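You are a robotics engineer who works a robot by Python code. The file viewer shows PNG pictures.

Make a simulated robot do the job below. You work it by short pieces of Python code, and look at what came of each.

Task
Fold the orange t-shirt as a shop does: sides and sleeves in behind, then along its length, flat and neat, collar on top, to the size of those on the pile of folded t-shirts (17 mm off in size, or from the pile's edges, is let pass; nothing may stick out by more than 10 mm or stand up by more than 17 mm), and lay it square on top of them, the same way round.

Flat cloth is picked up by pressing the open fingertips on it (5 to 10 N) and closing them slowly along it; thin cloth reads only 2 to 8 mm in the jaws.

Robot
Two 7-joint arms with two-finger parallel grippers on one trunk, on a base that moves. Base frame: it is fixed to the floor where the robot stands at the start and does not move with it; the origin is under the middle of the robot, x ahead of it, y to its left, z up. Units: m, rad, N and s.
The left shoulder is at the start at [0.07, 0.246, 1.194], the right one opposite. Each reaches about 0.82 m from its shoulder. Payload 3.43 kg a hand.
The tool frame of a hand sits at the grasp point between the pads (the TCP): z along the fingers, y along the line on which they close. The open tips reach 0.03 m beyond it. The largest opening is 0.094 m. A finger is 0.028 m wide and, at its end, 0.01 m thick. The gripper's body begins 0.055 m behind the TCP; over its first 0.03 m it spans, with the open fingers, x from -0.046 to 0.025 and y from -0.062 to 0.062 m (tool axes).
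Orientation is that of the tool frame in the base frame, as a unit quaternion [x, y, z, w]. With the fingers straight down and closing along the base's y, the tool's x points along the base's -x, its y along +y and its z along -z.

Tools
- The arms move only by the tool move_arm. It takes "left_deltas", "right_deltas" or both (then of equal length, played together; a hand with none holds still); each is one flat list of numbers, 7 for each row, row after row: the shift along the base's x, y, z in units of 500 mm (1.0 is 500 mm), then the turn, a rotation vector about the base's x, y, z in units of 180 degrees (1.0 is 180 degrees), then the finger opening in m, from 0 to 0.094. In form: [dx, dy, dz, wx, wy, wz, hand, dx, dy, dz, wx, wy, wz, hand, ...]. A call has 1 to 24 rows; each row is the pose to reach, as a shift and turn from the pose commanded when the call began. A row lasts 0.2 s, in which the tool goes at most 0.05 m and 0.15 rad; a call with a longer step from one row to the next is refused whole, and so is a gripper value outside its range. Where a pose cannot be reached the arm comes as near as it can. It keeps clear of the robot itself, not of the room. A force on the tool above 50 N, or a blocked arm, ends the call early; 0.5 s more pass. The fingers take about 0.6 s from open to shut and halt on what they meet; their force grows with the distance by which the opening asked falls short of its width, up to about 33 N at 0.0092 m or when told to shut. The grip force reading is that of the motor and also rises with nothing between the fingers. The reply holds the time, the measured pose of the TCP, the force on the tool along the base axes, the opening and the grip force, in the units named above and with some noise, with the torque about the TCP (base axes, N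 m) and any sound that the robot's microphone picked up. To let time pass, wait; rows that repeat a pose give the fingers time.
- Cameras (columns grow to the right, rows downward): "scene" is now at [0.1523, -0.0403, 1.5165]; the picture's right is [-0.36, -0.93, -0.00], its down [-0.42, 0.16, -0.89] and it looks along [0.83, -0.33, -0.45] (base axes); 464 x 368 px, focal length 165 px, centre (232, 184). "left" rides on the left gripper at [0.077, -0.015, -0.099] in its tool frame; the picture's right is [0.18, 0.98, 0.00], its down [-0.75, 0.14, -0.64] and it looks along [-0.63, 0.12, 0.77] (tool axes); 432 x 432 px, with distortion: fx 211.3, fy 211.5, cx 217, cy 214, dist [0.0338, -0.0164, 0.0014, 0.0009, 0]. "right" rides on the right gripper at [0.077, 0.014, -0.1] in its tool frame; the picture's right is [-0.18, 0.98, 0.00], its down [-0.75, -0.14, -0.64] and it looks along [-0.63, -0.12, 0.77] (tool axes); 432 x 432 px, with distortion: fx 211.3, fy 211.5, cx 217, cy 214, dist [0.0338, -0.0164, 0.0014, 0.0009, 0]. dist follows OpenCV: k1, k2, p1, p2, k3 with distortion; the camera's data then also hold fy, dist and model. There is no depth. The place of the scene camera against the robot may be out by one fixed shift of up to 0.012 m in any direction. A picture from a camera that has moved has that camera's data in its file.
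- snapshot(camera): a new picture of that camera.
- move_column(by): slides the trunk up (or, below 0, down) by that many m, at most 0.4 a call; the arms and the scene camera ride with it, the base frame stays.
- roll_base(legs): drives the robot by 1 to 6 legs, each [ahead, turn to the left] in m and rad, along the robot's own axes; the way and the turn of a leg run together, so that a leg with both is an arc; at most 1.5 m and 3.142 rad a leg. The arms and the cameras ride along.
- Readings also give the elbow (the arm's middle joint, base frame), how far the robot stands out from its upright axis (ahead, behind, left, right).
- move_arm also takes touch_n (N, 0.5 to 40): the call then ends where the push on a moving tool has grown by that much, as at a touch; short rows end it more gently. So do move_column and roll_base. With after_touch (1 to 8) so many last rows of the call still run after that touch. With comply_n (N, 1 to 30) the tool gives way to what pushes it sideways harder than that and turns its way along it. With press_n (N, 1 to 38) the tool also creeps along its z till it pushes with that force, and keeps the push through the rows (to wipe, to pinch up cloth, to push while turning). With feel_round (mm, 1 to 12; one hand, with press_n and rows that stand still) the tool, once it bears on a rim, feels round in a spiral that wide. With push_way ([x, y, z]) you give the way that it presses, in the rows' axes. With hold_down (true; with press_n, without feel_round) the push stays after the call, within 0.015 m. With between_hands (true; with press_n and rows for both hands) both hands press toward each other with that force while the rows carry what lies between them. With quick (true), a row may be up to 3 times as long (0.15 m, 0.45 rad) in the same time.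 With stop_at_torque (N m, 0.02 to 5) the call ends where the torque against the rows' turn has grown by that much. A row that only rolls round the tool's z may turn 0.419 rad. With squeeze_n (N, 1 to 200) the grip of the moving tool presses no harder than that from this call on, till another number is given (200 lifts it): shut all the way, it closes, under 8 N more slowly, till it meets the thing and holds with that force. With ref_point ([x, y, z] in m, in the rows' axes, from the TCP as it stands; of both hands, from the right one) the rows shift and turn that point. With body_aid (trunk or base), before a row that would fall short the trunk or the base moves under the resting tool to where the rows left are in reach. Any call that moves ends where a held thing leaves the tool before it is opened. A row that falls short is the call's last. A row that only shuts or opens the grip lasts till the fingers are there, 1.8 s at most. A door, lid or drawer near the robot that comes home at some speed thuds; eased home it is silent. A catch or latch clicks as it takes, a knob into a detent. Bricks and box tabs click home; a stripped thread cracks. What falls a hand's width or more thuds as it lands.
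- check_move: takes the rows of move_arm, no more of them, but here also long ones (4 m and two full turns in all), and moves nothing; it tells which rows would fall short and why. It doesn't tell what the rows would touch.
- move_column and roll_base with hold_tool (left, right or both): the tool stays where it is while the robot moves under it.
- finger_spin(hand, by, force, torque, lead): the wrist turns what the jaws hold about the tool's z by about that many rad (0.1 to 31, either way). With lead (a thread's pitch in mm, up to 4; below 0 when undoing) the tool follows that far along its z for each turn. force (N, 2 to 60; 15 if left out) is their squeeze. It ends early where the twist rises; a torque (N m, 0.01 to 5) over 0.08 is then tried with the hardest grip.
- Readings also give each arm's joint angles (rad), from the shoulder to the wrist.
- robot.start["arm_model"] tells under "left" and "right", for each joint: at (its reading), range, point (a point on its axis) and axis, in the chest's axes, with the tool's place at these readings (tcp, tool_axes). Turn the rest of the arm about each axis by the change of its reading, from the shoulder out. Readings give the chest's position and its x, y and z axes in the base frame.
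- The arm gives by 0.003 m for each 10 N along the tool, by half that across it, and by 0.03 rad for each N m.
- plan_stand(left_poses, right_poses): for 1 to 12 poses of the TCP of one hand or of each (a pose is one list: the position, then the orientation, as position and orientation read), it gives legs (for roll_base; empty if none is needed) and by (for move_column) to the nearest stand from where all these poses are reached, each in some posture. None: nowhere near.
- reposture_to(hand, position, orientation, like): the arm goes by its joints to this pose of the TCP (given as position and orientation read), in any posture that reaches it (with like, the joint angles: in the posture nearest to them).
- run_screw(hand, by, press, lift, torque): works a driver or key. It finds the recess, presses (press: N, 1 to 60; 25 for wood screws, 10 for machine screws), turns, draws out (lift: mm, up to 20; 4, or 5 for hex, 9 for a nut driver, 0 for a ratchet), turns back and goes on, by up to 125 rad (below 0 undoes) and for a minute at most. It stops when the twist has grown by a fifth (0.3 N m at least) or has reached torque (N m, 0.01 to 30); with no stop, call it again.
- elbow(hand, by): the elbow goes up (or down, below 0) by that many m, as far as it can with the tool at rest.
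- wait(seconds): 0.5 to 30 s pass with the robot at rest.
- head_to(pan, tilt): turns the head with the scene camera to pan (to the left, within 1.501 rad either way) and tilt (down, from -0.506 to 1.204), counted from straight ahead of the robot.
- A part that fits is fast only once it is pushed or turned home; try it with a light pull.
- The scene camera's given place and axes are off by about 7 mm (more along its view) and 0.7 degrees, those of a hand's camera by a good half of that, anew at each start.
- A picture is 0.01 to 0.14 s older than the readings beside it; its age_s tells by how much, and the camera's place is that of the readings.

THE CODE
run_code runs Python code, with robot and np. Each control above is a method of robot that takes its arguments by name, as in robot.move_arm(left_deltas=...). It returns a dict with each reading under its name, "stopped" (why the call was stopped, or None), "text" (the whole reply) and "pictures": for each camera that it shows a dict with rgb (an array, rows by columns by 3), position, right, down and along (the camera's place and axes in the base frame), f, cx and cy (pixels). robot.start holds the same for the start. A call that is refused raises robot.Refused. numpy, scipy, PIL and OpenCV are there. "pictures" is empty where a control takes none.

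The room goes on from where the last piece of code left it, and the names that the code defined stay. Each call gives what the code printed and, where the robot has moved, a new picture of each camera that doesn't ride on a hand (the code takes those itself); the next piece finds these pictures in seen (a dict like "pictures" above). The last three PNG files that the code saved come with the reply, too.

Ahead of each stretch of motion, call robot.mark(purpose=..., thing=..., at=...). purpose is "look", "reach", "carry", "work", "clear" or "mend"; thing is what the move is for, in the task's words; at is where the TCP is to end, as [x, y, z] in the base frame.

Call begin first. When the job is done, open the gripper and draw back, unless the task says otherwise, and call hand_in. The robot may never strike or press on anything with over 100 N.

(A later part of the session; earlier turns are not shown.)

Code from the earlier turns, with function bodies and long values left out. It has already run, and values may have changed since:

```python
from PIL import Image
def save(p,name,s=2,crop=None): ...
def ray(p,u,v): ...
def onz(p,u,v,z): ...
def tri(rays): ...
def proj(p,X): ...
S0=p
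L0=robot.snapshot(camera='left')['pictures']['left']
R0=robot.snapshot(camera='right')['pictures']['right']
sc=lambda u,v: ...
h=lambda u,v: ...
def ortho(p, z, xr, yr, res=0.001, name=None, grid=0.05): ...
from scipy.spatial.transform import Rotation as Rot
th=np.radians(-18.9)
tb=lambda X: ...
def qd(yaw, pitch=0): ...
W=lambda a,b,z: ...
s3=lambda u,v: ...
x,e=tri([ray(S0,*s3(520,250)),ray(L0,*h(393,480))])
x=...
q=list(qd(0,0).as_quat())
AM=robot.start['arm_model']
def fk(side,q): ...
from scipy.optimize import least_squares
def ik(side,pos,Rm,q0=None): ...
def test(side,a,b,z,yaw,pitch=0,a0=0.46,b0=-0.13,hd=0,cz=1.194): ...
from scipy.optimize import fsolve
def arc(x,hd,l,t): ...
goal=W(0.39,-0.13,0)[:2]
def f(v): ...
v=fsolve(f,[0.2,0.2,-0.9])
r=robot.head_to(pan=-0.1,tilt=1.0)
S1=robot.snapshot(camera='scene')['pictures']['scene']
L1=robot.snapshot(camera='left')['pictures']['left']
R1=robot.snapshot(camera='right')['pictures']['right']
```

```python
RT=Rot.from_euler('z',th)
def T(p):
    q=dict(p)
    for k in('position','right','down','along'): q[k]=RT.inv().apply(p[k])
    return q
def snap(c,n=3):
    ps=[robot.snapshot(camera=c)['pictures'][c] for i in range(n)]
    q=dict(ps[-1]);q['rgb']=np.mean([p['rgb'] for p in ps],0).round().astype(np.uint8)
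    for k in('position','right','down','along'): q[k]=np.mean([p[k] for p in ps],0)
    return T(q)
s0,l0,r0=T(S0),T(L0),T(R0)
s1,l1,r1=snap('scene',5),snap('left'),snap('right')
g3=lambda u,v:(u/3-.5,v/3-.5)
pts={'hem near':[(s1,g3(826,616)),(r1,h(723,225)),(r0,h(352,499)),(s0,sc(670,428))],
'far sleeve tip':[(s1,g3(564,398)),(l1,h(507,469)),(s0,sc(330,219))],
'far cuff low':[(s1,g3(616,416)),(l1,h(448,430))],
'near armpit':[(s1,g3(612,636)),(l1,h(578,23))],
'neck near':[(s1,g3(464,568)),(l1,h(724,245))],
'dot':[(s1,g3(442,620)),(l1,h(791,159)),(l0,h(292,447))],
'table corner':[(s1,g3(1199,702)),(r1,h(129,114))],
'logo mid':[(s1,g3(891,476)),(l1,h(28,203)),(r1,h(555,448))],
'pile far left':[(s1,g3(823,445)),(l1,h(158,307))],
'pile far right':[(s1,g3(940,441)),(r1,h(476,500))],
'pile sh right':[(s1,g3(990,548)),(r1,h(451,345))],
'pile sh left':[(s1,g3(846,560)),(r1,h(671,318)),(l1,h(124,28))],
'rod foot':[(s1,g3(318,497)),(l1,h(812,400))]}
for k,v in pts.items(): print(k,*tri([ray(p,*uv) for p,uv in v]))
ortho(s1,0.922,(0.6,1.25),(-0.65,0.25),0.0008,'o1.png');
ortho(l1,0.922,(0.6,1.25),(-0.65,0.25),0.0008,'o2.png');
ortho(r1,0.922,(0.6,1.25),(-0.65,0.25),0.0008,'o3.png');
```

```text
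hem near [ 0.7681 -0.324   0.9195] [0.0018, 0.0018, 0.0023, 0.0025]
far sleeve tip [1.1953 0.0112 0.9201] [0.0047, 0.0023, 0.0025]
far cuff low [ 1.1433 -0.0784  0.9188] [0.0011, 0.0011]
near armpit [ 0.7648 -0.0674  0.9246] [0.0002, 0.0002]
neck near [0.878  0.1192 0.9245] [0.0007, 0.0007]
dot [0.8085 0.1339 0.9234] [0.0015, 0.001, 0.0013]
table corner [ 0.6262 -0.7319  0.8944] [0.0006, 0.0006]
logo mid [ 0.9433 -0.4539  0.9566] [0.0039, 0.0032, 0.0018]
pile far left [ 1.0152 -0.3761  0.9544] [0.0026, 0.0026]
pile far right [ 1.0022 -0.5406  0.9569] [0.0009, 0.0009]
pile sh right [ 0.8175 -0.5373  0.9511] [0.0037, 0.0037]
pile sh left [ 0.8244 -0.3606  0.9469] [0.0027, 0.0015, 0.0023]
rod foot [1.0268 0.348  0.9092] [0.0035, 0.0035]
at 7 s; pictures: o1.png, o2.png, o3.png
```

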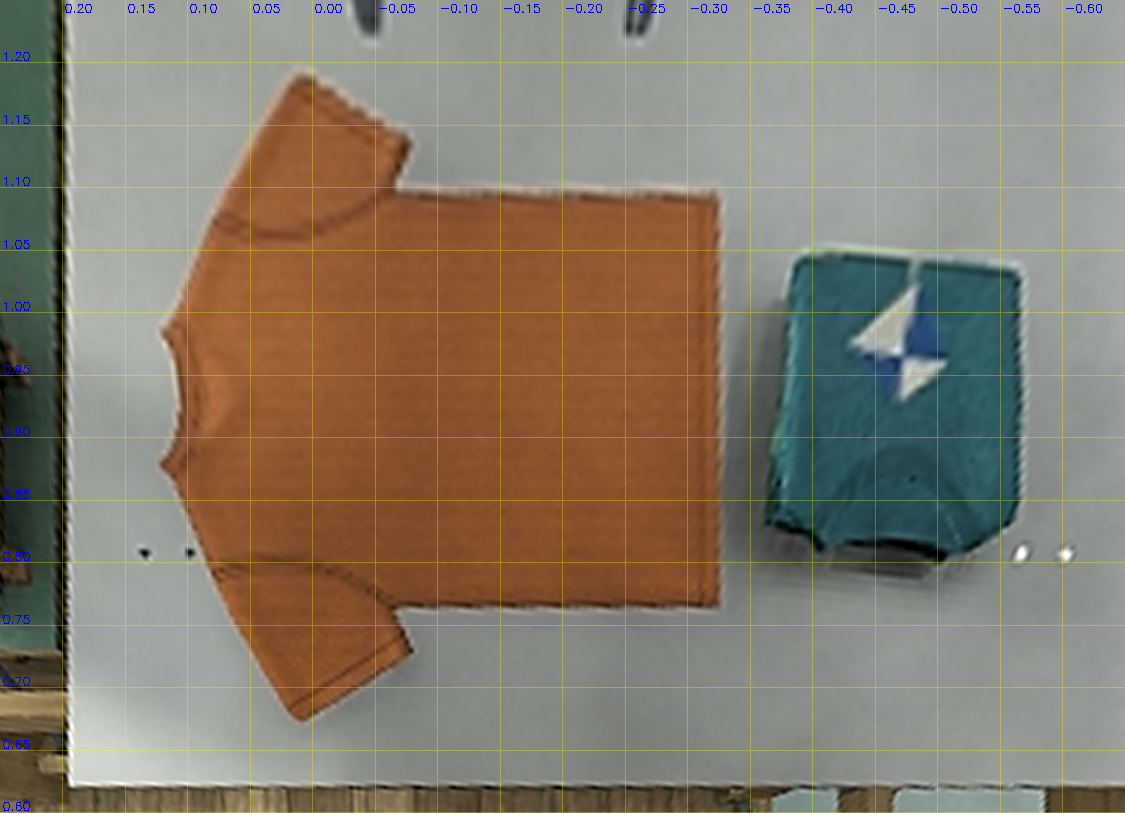

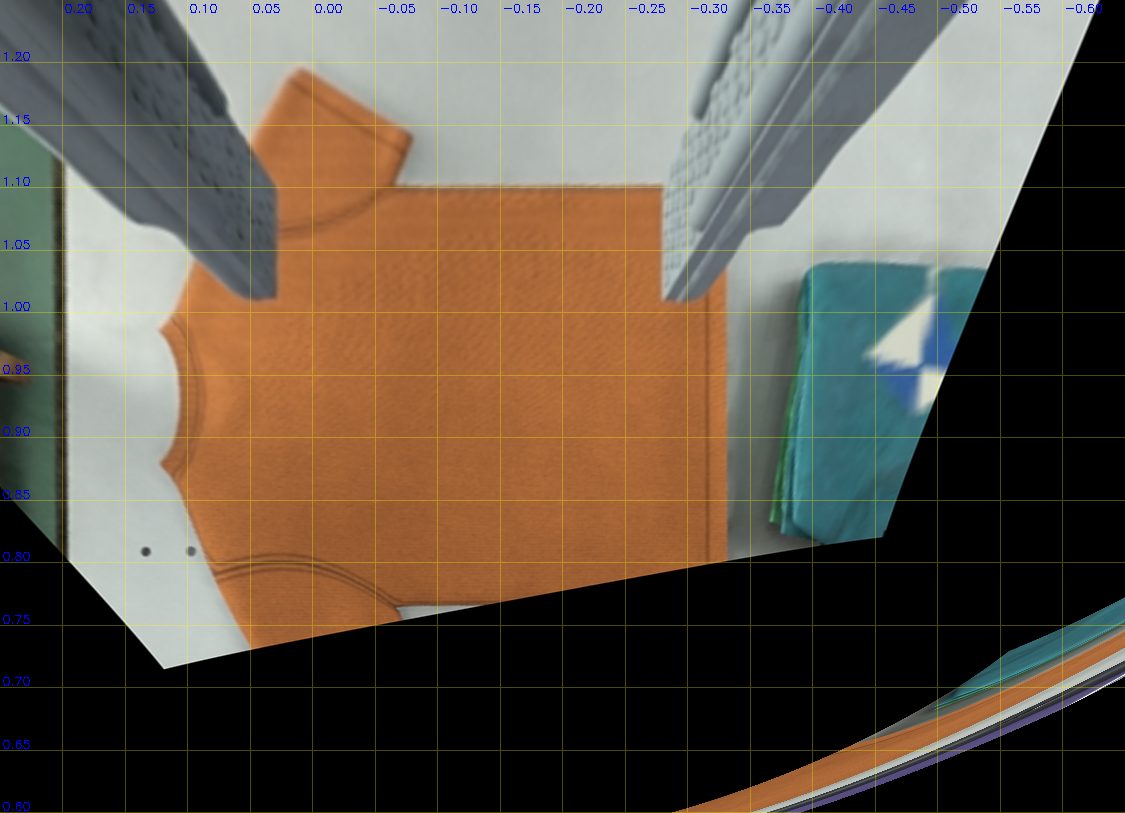

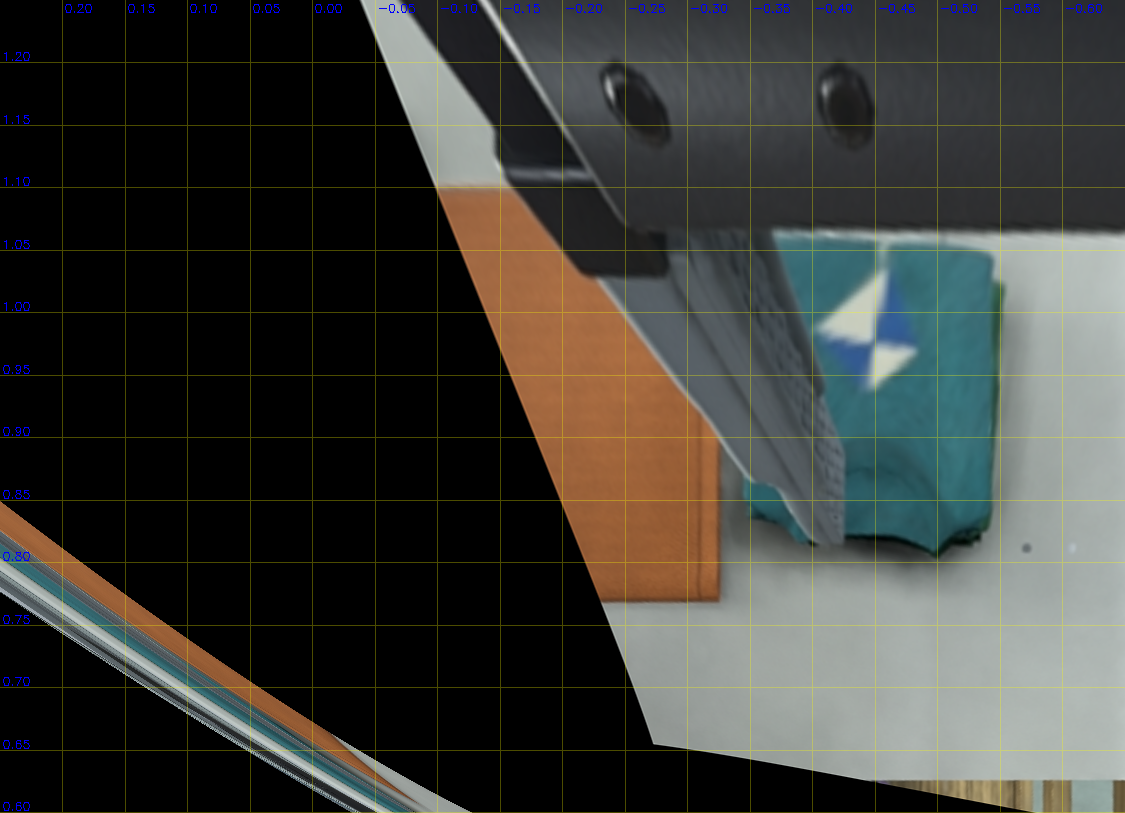

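```python
ims=[]
for i,p in enumerate((s1,l1,r1)):
    ortho(p,0.954,(0.76,1.06),(-0.58,-0.32),0.0005,'t.png',0.02);ims.append(np.array(Image.open('t.png')))
Image.fromarray(np.hstack(ims)).save('p.png')
save(l1,'l.png',6,(0,0,120,170));save(r1,'r.png',6,(210,135,360,260))
```

```text
at 7 s; pictures: p.png, l.png, r.png
```

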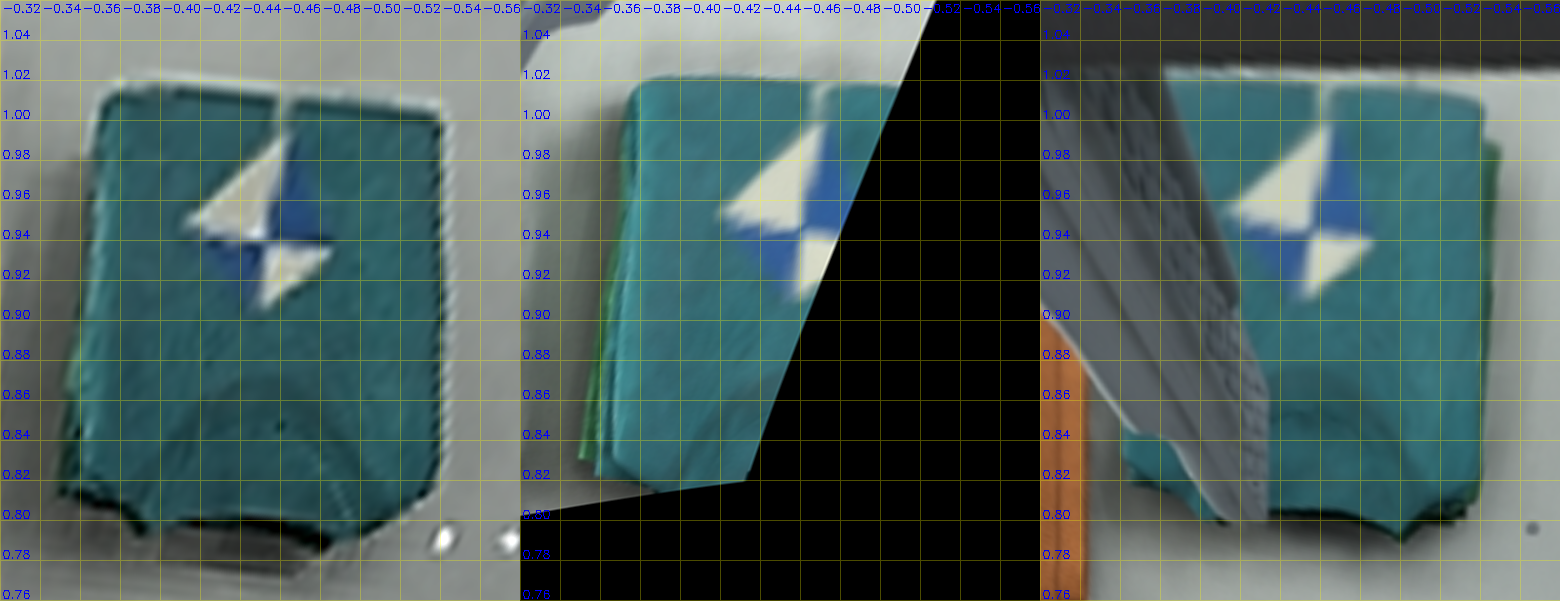

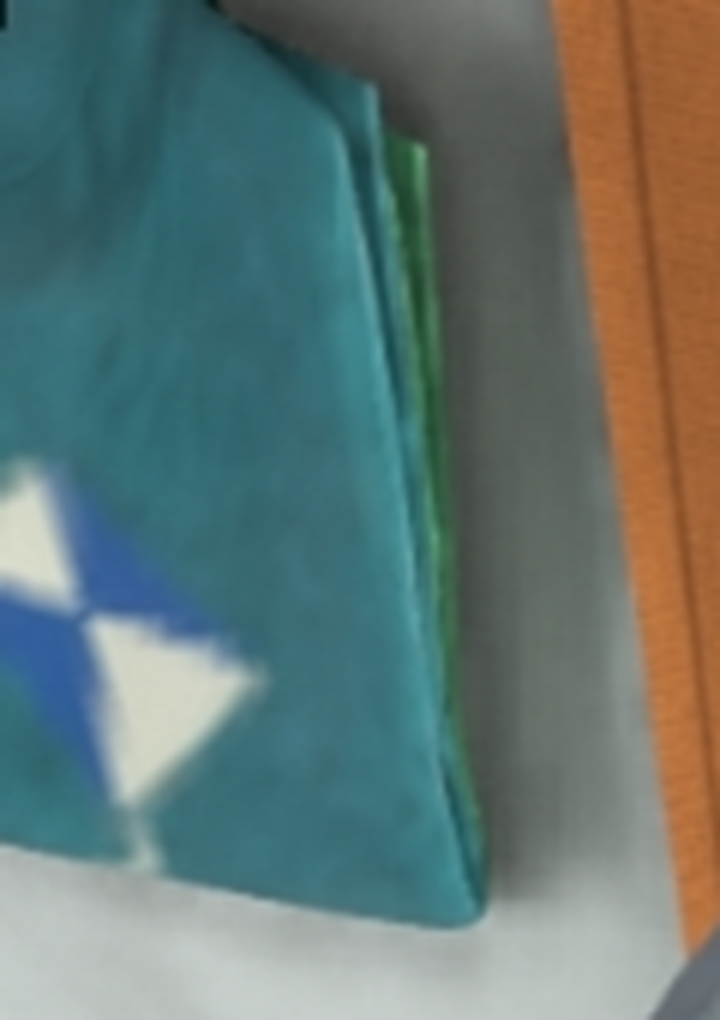

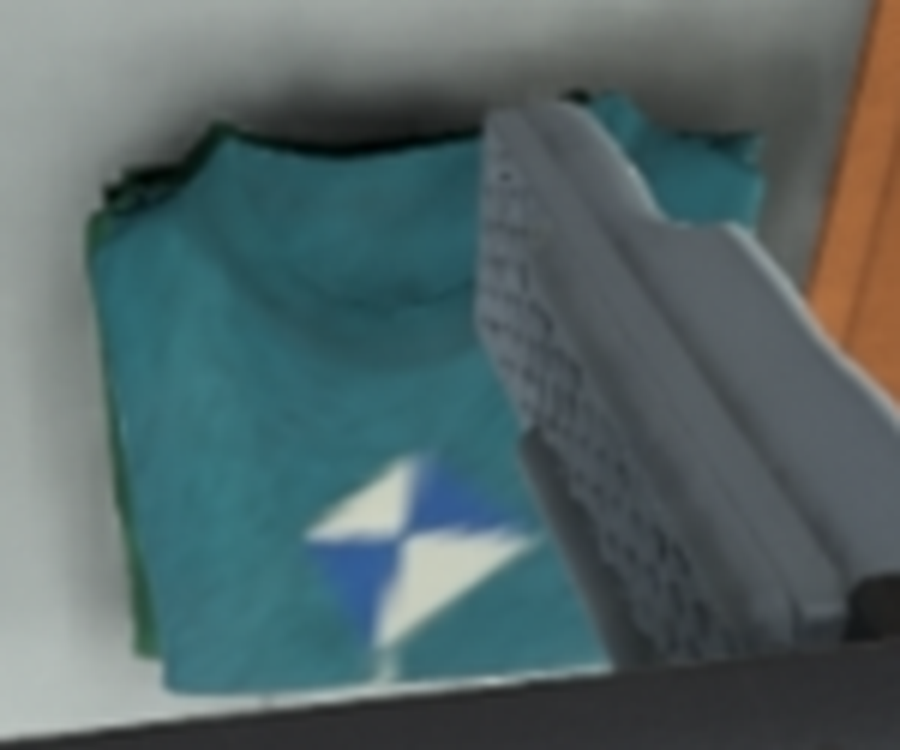

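```python
last=r
def pose(side,r=None):
    r=r or last
    return RT.inv().apply(r[side+'_position']),RT.inv()*Rot.from_quat(r[side+'_orientation'])
def ori(yaw,ta=0,tb_=0):
    # yaw of the hand; ta>0: fingers point away from the robot; tb_>0: fingers point to the left (deg)
    return Rot.from_euler('x',np.radians(tb_))*Rot.from_euler('y',-np.radians(ta))*qd(np.radians(yaw))
def rows(side,path):
    p0,R0_=pose(side);out=[]
    for p,R,g in path:
        out+=list(RT.apply(np.array(p)-p0)/0.5)+list(RT.apply((R*R0_.inv()).as_rotvec())/np.pi)+[float(np.clip(g,0,0.094))]
    return [float(x) for x in out]
def show(r):
    print('t',r['clock'],'stopped',r['stopped'])
    for s in('left','right'):
        p,R=pose(s,r);m=R.as_matrix()
        print(s,p,'z',m[:,2].round(3),'y',m[:,1].round(3),'F',RT.inv().apply(r[s+'_contact_force']).round(1),'Tq',RT.inv().apply(r[s+'_ft_torque']).round(2),'open',r[s+'_opening'],'grip',r[s+'_finger_force'],'\n    q',r[s+'_joint angles'],'elb',RT.inv().apply(r[s+'_elbow']).round(3))
    print('chest',RT.inv().apply(r['chest position']))
def go(L=None,R=None,check=False,**kw):
    global last
    a={}
    if L is not None:a['left_deltas']=rows('left',L)
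    if R is not None:a['right_deltas']=rows('right',R)
    if check:
        r=robot.check_move(**a);print(r['text']);return r
    r=robot.move_arm(**a,**kw);last=r;show(r)
    extra=[l for l in r['text'].split('\n') if not l.startswith(('left_','right_','clock','trunk tr','robot x','stands','chest','head'))]
    if extra:print(extra)
    return r
def ease(n):
    s=np.arange(1,n+1)/n;return 0.5*s+0.5*(3*s*s-2*s**3)
def seg(side,p1,R1,g1,n,via=None,g0=None,start=None):
    p0,R0_=pose(side) if start is None else start[:2]
    g0=(last[side+'_opening'] if start is None else start[2]) if g0 is None else g0
    p0=np.array(p0);p1=np.array(p1);rv=(R1*R0_.inv()).as_rotvec();out=[]
    for s in ease(n):
        p=p0+(p1-p0)*s if via is None else (1-s)**2*p0+2*s*(1-s)*np.array(via)+s*s*p1
        out.append((p,Rot.from_rotvec(rv*s)*R0_,g0+(g1-g0)*s))
    return out
def mark(purpose,thing,p): robot.mark(purpose=purpose,thing=thing,at=[float(x) for x in RT.apply(p)])
Lp=seg('left',(0.704,0.002,1.0),ori(-90),0.036,15,via=(0.72,-0.01,1.17))
Rp=seg('right',(0.7915,-0.312,1.0),ori(90),0.034,15,via=(0.78,-0.33,1.14))
go(Lp,Rp,check=True);
go([((0.704,0.002,0.95),ori(-90),0.036)],[((0.7915,-0.312,0.95),ori(90),0.034)],check=True);
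```

```text
every row is in reach
every row is in reach
at 7 s; pictures: scene
```

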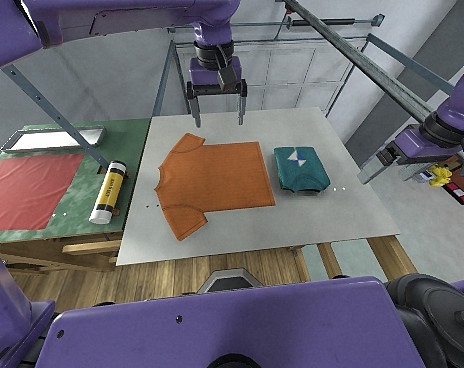

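```python
mark('reach','orange t-shirt (near sleeve and hem corner)',(0.704,0.002,0.952))
Lp=seg('left',(0.704,0.002,0.985),ori(-90),0.036,15,via=(0.72,-0.01,1.17))
Rp=seg('right',(0.7915,-0.312,0.985),ori(90),0.034,15,via=(0.78,-0.33,1.14))
go(Lp,Rp)
def hands(n=2):
    l,r=snap('left',n),snap('right',n)
    Image.fromarray(np.hstack([l['rgb'],r['rgb']])).resize((1728,864),Image.LANCZOS).save('h.png');return l,r
def cat(ps,z,xr,yr,res,name,grid=0.02):
    ims=[]
    for p in ps:
        ortho(p,z,xr,yr,res,'/tmp/t.png',grid);ims.append(np.array(Image.open('/tmp/t.png')))
    Image.fromarray(np.hstack(ims)).save(name)
l2,r2=hands()
ortho(l2,0.922,(0.64,0.86),(-0.12,0.14),0.0004,'o1.png',0.02);ortho(r2,0.922,(0.70,0.92),(-0.42,-0.18),0.0004,'o2.png',0.02);
```

```text
t 11.1 stopped None
left [0.704  0.0021 0.9847] z [ 0.003  0.    -1.   ] y [1.    0.002 0.003] F [-0.3  0.2  0. ] Tq [-0.02 -0.03  0.01] open 0.035 grip 0.0 
    q [2.403, 0.684, 0.75, 2.477, -0.997, -1.147, 0.197] elb [0.641 0.279 1.355]
right [ 0.7916 -0.312   0.9853] z [ 0.003  0.    -1.   ] y [-1.     0.004 -0.003] F [-0.7  0.4  0.1] Tq [-0.05 -0.09 -0.01] open 0.0331 grip 0.0 
    q [0.997, 0.934, 2.108, 2.211, -0.979, -2.279, 0.414] elb [ 0.633 -0.599  1.103]
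chest [ 0.3946 -0.134   1.1943]
["left joints allow a turn about the tool's z of: [3.491, -4.189]", "right joints allow a turn about the tool's z of: [2.793, -3.665]"]
at 11 s; pictures: scene, h.png, o1.png, o2.png
```

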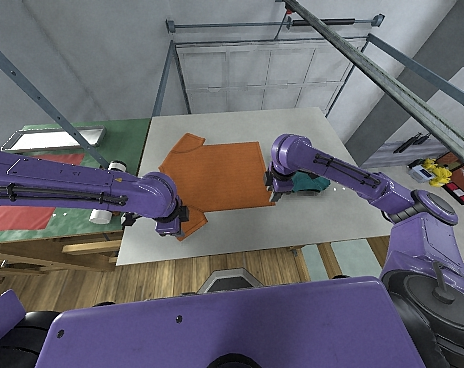

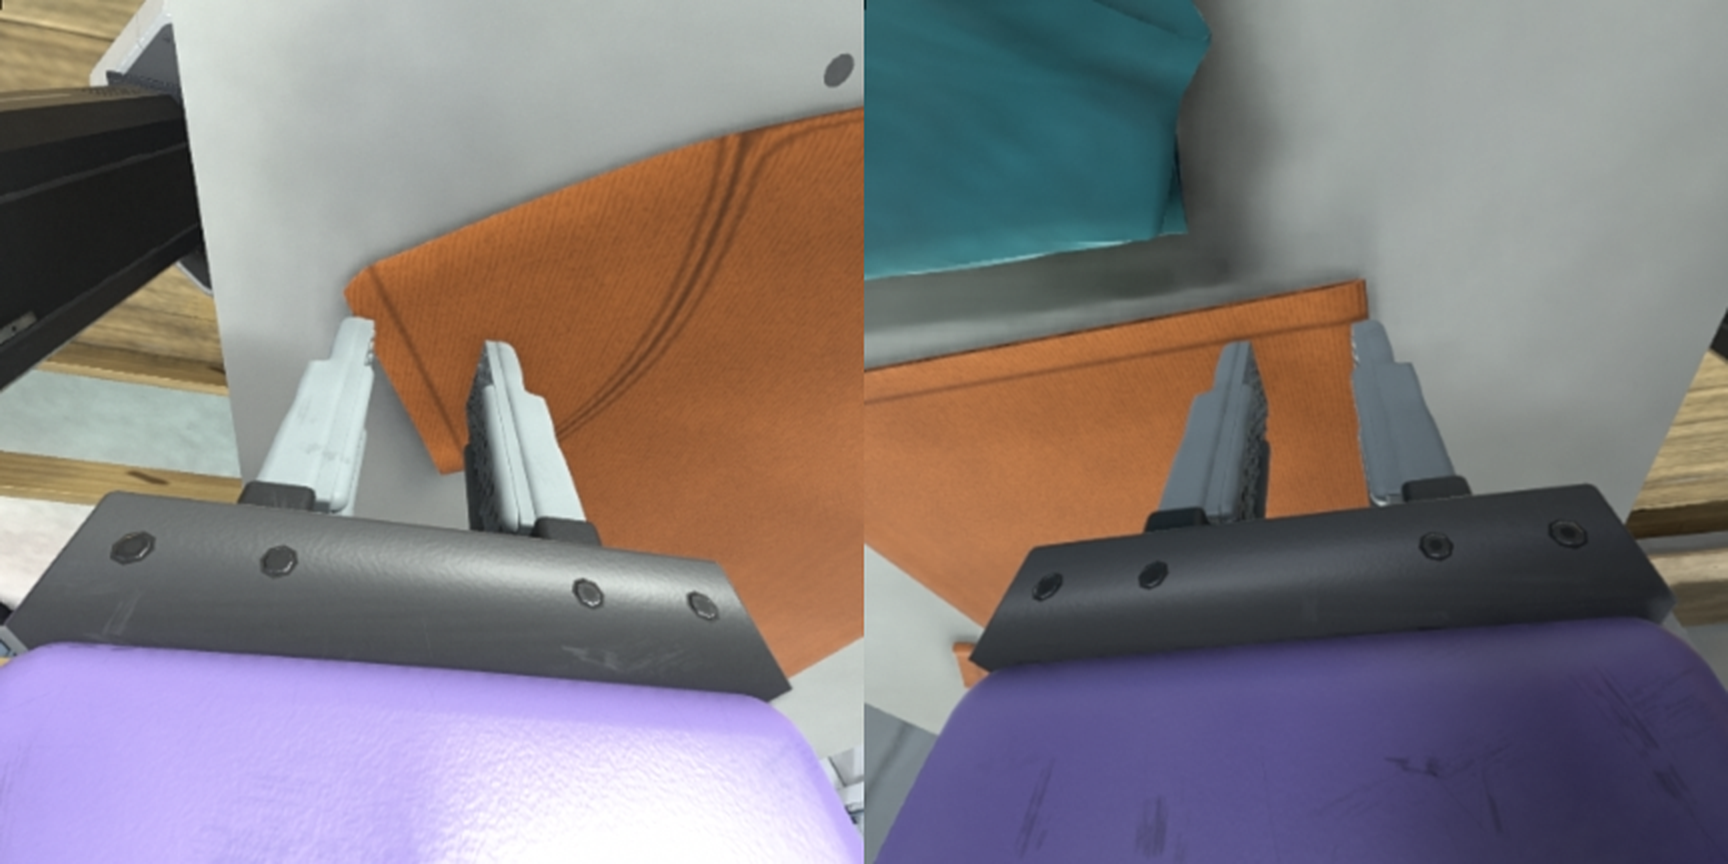

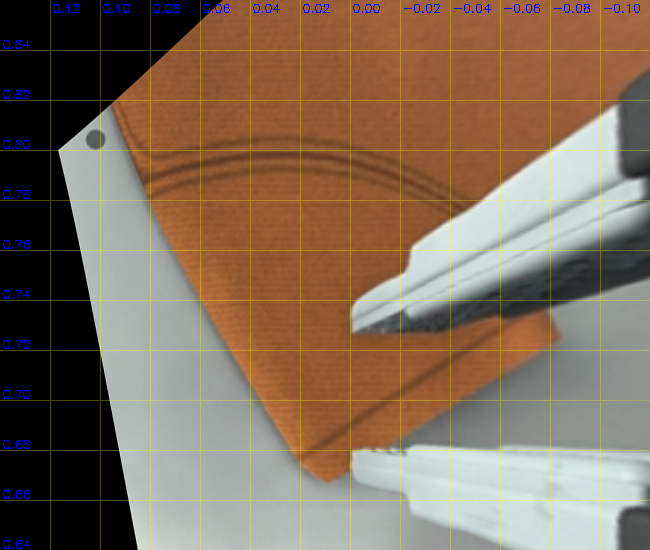

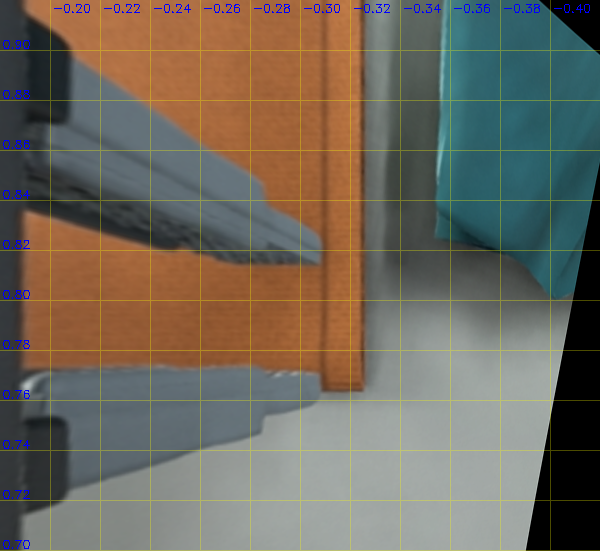

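```python
mark('reach','orange t-shirt (near sleeve and hem corner)',(0.699,0.006,0.951))
Lp=seg('left',(0.699,0.006,0.959),ori(-90),0.035,3)
Rp=seg('right',(0.7885,-0.310,0.959),ori(90),0.033,3)
go(Lp,Rp)
def hold(side,n,g=None):
    p,R=pose(side);return [(p,R,last[side+'_opening'] if g is None else g)]*n
go(hold('left',6,0.035),hold('right',6,0.033),press_n=7)
l3,r3=hands()
```

```text
t 12.2 stopped None
left [0.699  0.0061 0.9591] z [ 0.003  0.    -1.   ] y [1.    0.002 0.003] F [ 0.5  0.1 -0.1] Tq [-0.03  0.05  0.01] open 0.035 grip 0.0 
    q [2.349, 0.66, 0.702, 2.487, -1.121, -1.082, 0.234] elb [0.653 0.273 1.347]
right [ 0.788  -0.3099  0.9589] z [ 0.  0. -1.] y [-1.    -0.006  0.   ] F [-0.1  0.1  0.5] Tq [ 0.   -0.04 -0.01] open 0.0331 grip 0.0 
    q [0.906, 0.922, 2.121, 2.211, -1.084, -2.243, 0.368] elb [ 0.626 -0.596  1.086]
chest [ 0.3944 -0.1342  1.194 ]
["left joints allow a turn about the tool's z of: [3.491, -4.538]", "right joints allow a turn about the tool's z of: [2.793, -3.665]"]
t 13.6 stopped None
left [0.6987 0.006  0.9521] z [ 0.006  0.001 -1.   ] y [1.    0.002 0.006] F [0.6 1.  9.6] Tq [0.04 0.   0.  ] open 0.035 grip 0.3 
    q [2.33, 0.646, 0.691, 2.482, -1.157, -1.061, 0.244] elb [0.658 0.271 1.345]
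right [ 0.7881 -0.31    0.9521] z [ 0.006 -0.002 -1.   ] y [-1.    -0.006 -0.006] F [-0.3 -1.4  7.1] Tq [-0.01 -0.13 -0.01] open 0.0329 grip 0.0 
    q [0.885, 0.922, 2.117, 2.206, -1.122, -2.222, 0.347] elb [ 0.624 -0.596  1.083]
chest [ 0.3932 -0.1341  1.1943]
["left joints allow a turn about the tool's z of: [3.316, -4.538]", "right joints allow a turn about the tool's z of: [2.793, -3.665]"]
at 14 s; pictures: scene, h.png
```

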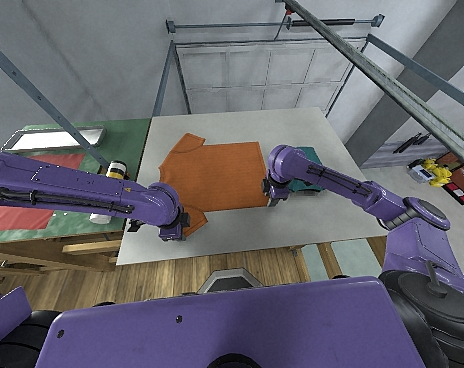

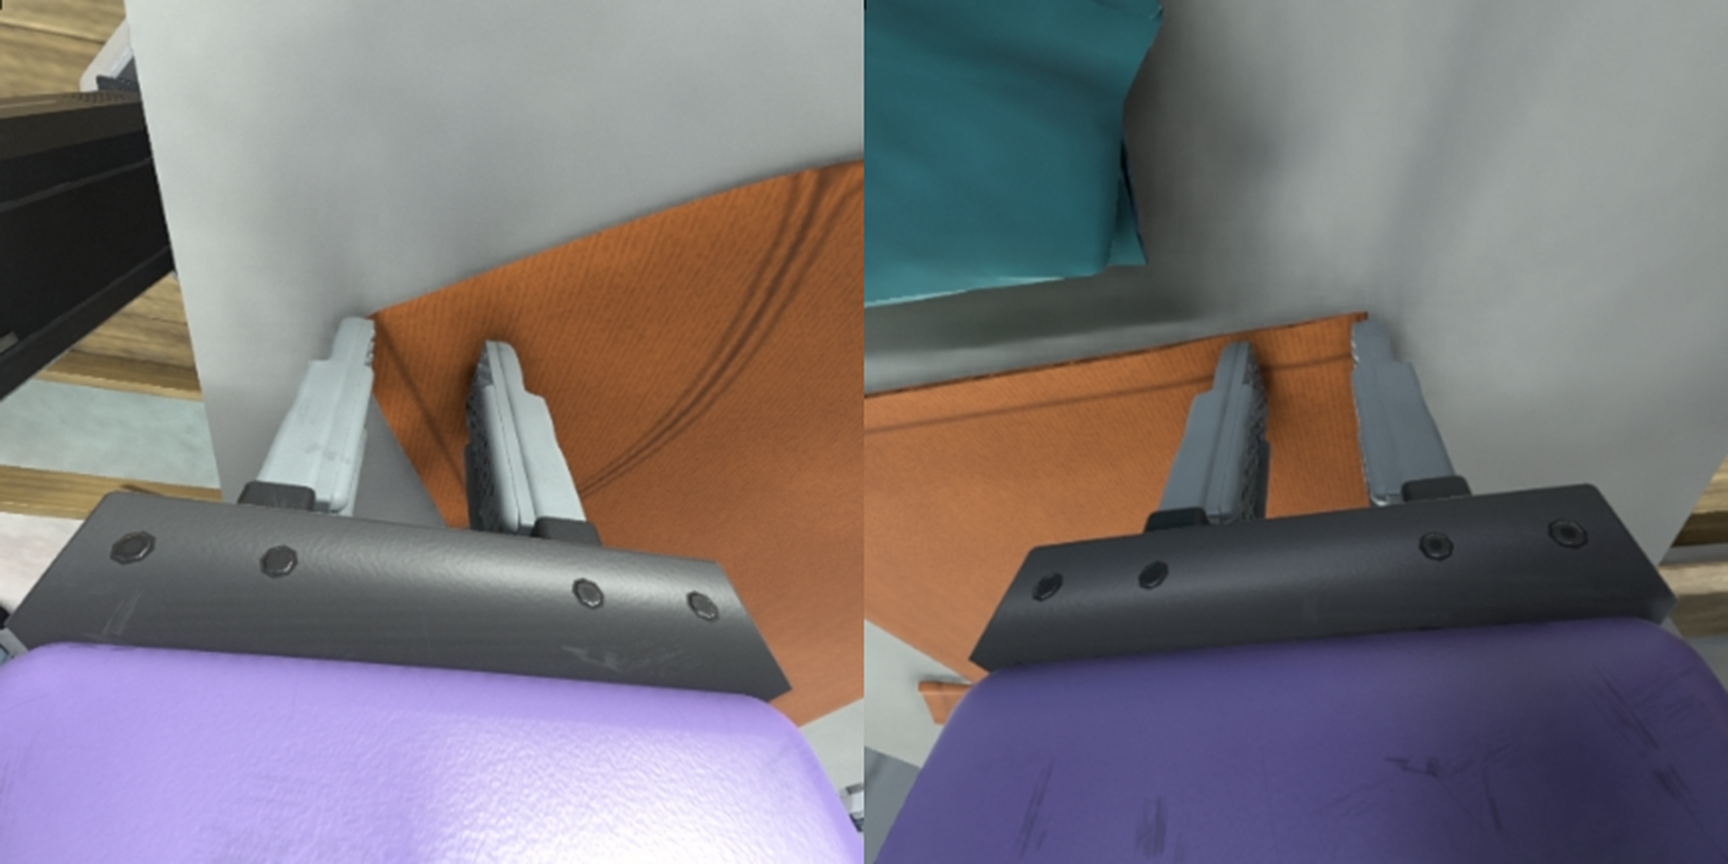

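```python
def pinch(side,d,g0,n=8,extra=3):
    p,R=pose(side);d=np.array(d,float);out=[]
    for i in range(1,n+1+extra):
        out.append((p+d*min(1,(i+0.5)/n),R,g0*max(0,1-i/n)))
    return out
mark('work','orange t-shirt (pinch near side)',(0.714,0.006,0.952))
go(pinch('left',(0.015,0,0),0.035),pinch('right',(0.014,0,0),0.033),press_n=7)
l4,r4=hands()
```

```text
t 20.9 stopped None
left [0.7124 0.0058 0.9524] z [ 0.002 -0.004 -1.   ] y [ 1.    -0.001  0.002] F [-1.8  1.1  6. ] Tq [-0.03 -0.15  0.  ] open 0.0034 grip 5.4 
    q [2.321, 0.642, 0.691, 2.435, -1.126, -1.063, 0.19] elb [0.659 0.27  1.343]
right [ 0.8009 -0.3093  0.9522] z [-0.003 -0.    -1.   ] y [-1.    -0.006  0.003] F [-1.9 -0.7  6.7] Tq [ 0.    0.   -0.01] open 0.0051 grip 7.4 
    q [0.909, 0.897, 2.11, 2.154, -1.114, -2.224, 0.325] elb [ 0.631 -0.592  1.083]
chest [ 0.3929 -0.134   1.1939]
["left joints allow a turn about the tool's z of: [3.316, -4.538]", "right joints allow a turn about the tool's z of: [2.793, -3.665]"]
at 21 s; pictures: scene, h.png
```

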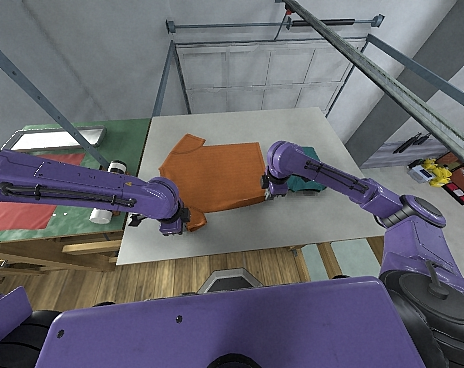

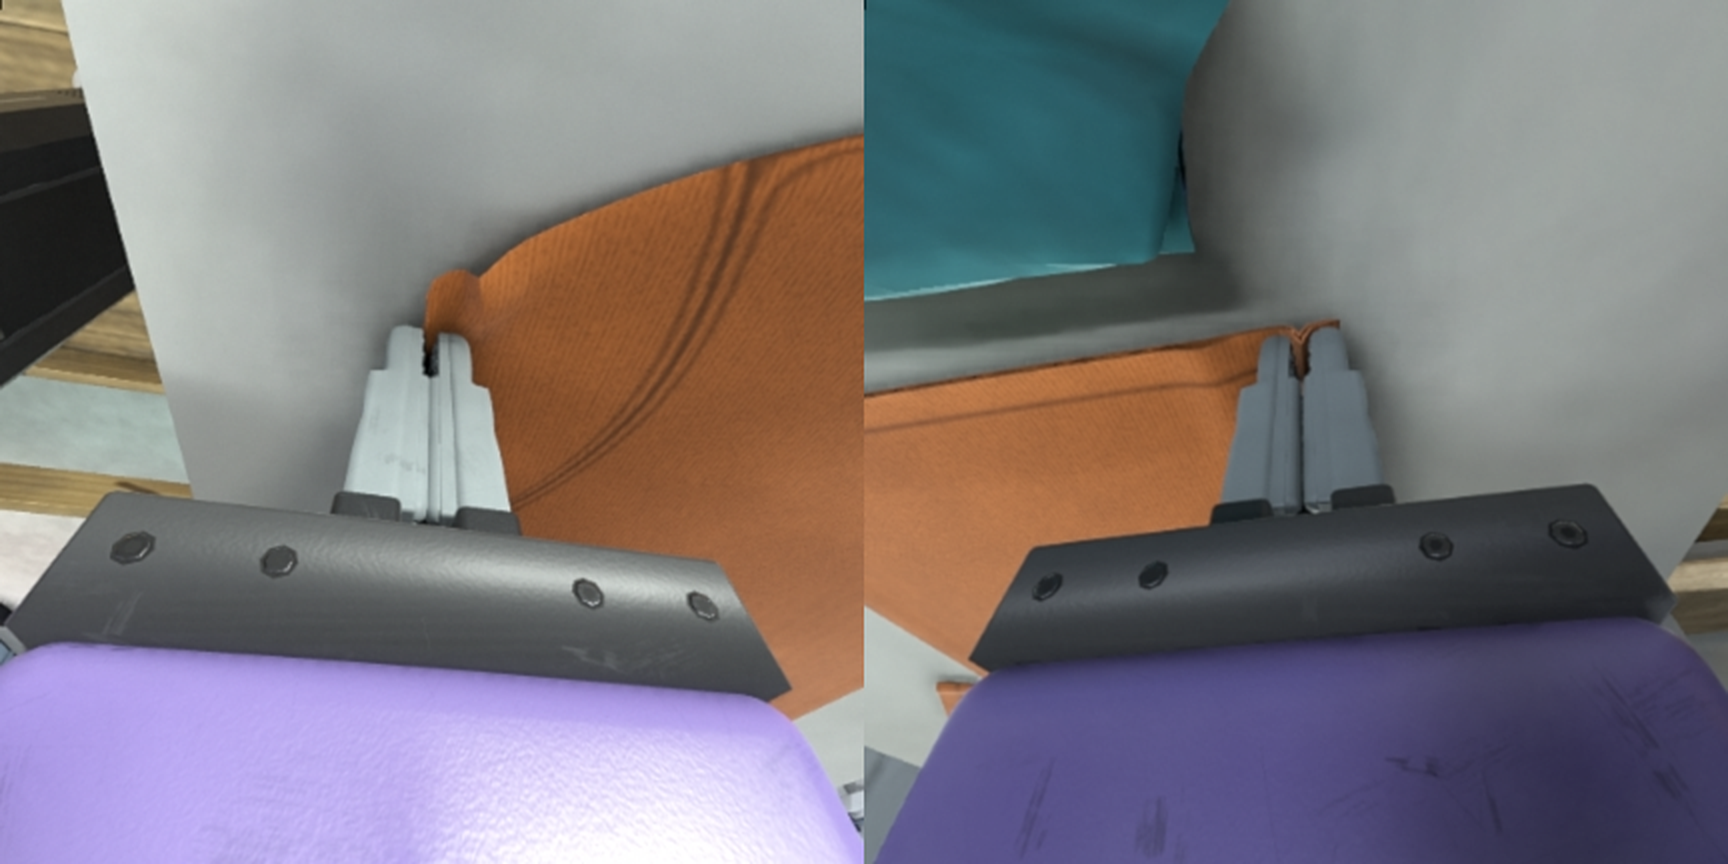

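```python
ZT=0.922
def tip(p,R,g=0.0): return (np.array(p,float)-0.03*R.as_matrix()[:,2],R,g)
def tippos(side):
    p,R=pose(side);return p+0.03*R.as_matrix()[:,2]
def foldpt(phi,x0,x1,k=0.5):
    xm=(x0+x1)/2;d=(x1-x0)/2
    return xm-d*np.cos(phi),abs(d)*(k*np.sin(phi)+(1-k)*(1-abs(np.cos(phi))))
XM=0.839
def near_path(phis):
    L=[];R=[]
    for ph in phis:
        ta=-40*np.clip((ph/np.pi-0.3)/0.65,0,1)
        zz=0.008*ph/np.pi
        a,z=foldpt(ph,0.7135,2*XM-0.7165);L.append(tip((a,0.006+0.001*min(1,ph),ZT+zz+0.95*z),ori(-90,ta)))
        a,z=foldpt(ph,0.802,2*XM-0.8045,0.8);R.append(tip((a,-0.310-0.002*min(1,ph),ZT+zz+0.95*z),ori(90,ta)))
    return L,R
L,R=near_path(ease(9)*np.pi/2)
mark('work','orange t-shirt (fold near side in)',L[-1][0])
go(L,R)
l5,r5=hands();s5=snap('scene');save(s5,'s.png',5,(110,110,350,270))
```

```text
t 23.3 stopped None
left [0.8451 0.0066 1.0707] z [-0.217  0.004 -0.976] y [ 0.976 -0.003 -0.217] F [-0.2 -0.6  1.7] Tq [ 0.03 -0.11 -0.04] open 0.0032 grip 5.2 
    q [2.323, 0.541, 0.84, 1.787, -0.319, -1.625, -0.236] elb [0.669 0.242 1.357]
right [ 0.8455 -0.3128  0.9859] z [-0.216  0.003 -0.976] y [-0.976  0.003  0.216] F [-0.8 -0.1  0. ] Tq [ 0.03 -0.15 -0.01] open 0.0049 grip 7.3 
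    q [1.152, 0.78, 2.004, 1.831, -0.719, -2.412, 0.356] elb [ 0.672 -0.566  1.114]
chest [ 0.3942 -0.1341  1.1937]
["left joints allow a turn about the tool's z of: [3.84, -3.84]", "right joints allow a turn about the tool's z of: [4.189, -3.665]"]
at 24 s; pictures: scene, h.png, s.png
```

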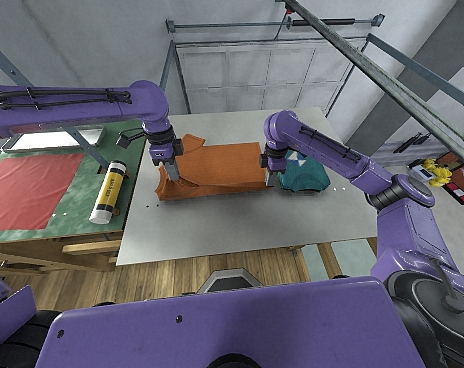

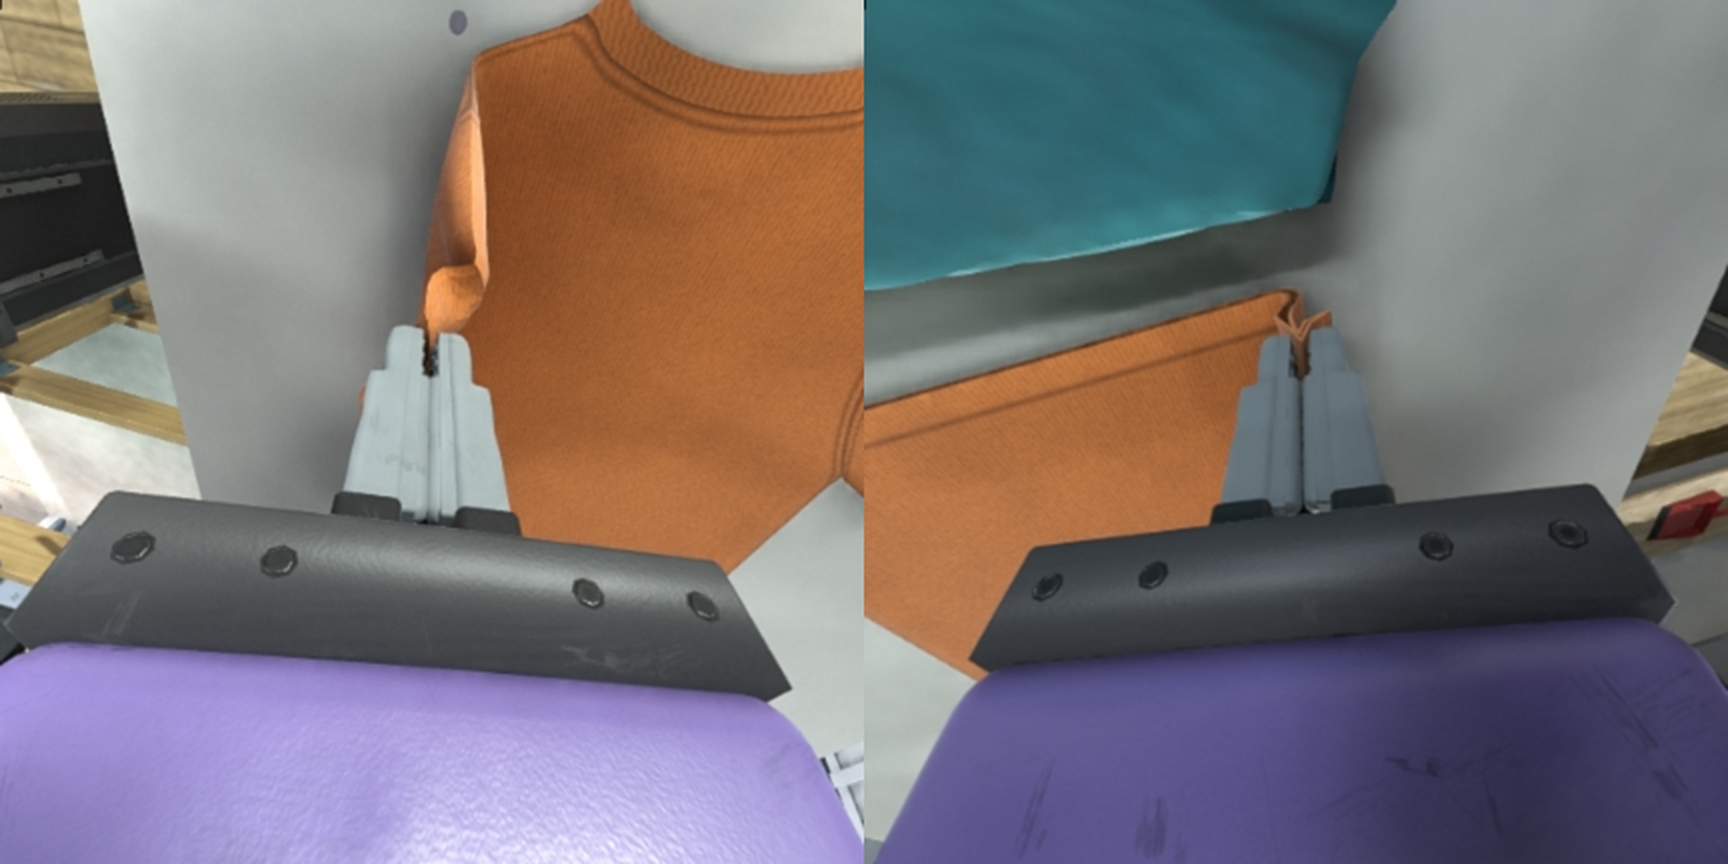

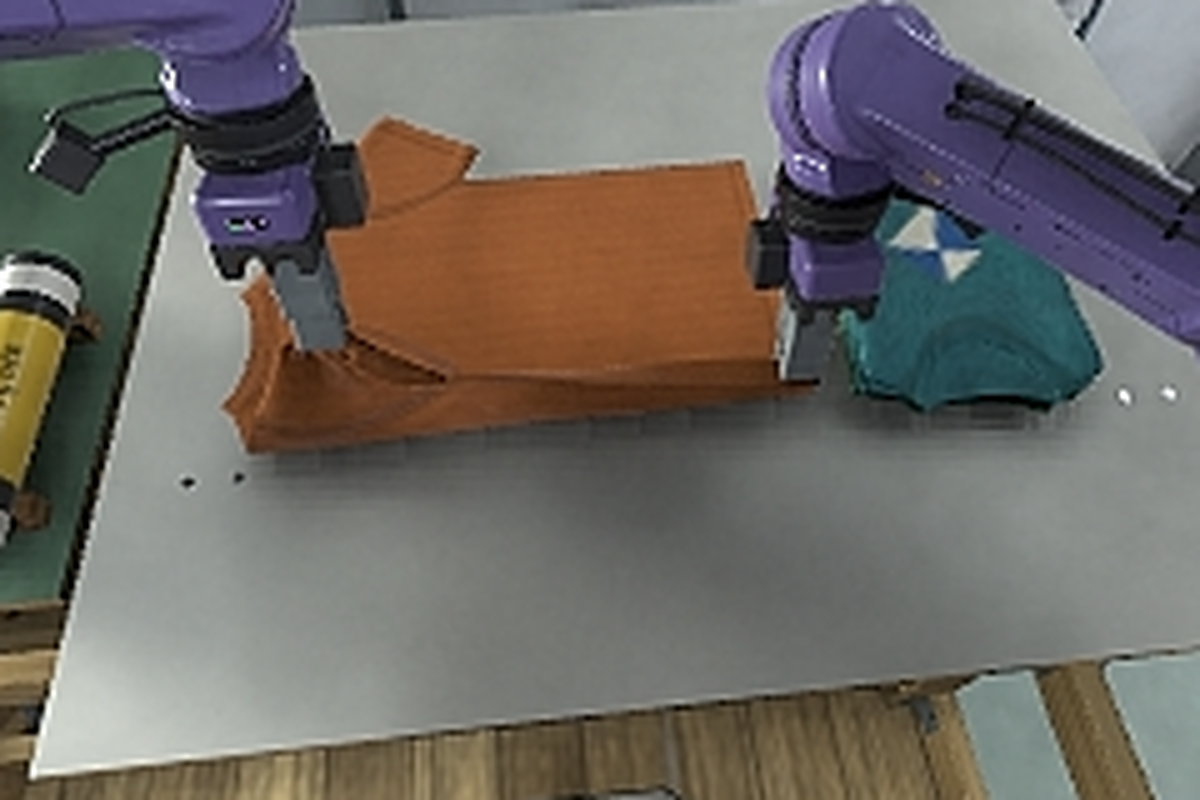

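```python
mark('work','orange t-shirt (fold near side in)',pose('left')[0])
last=robot.roll_base(legs=[[0.088,0.0]],hold_tool='both');show(last);print(last['robot x, y, heading'])
L,R=near_path(np.pi/2+ease(10)*np.pi/2)
go(L,R,check=True);
l6,r6=hands()
```

```text
t 26.1 stopped None
left [0.8448 0.007  1.0703] z [-0.214  0.005 -0.977] y [ 0.977 -0.003 -0.214] F [ 0.2 -0.5  0.1] Tq [ 0.03 -0.01 -0.05] open 0.0032 grip 4.9 
    q [2.463, 0.679, 0.836, 2.136, -0.377, -1.543, -0.087] elb [0.718 0.276 1.367]
right [ 0.8451 -0.3129  0.9861] z [-0.213  0.003 -0.977] y [-0.977  0.003  0.213] F [0.3 0.1 0.6] Tq [ 0.03 -0.01  0.  ] open 0.0049 grip 7.0 
    q [1.101, 0.958, 1.995, 2.185, -0.719, -2.309, 0.473] elb [ 0.723 -0.603  1.119]
chest [ 0.4818 -0.1344  1.1933]
[0.4112, -0.2799, -0.336]
every row is in reach
at 26 s; pictures: scene, h.png
```

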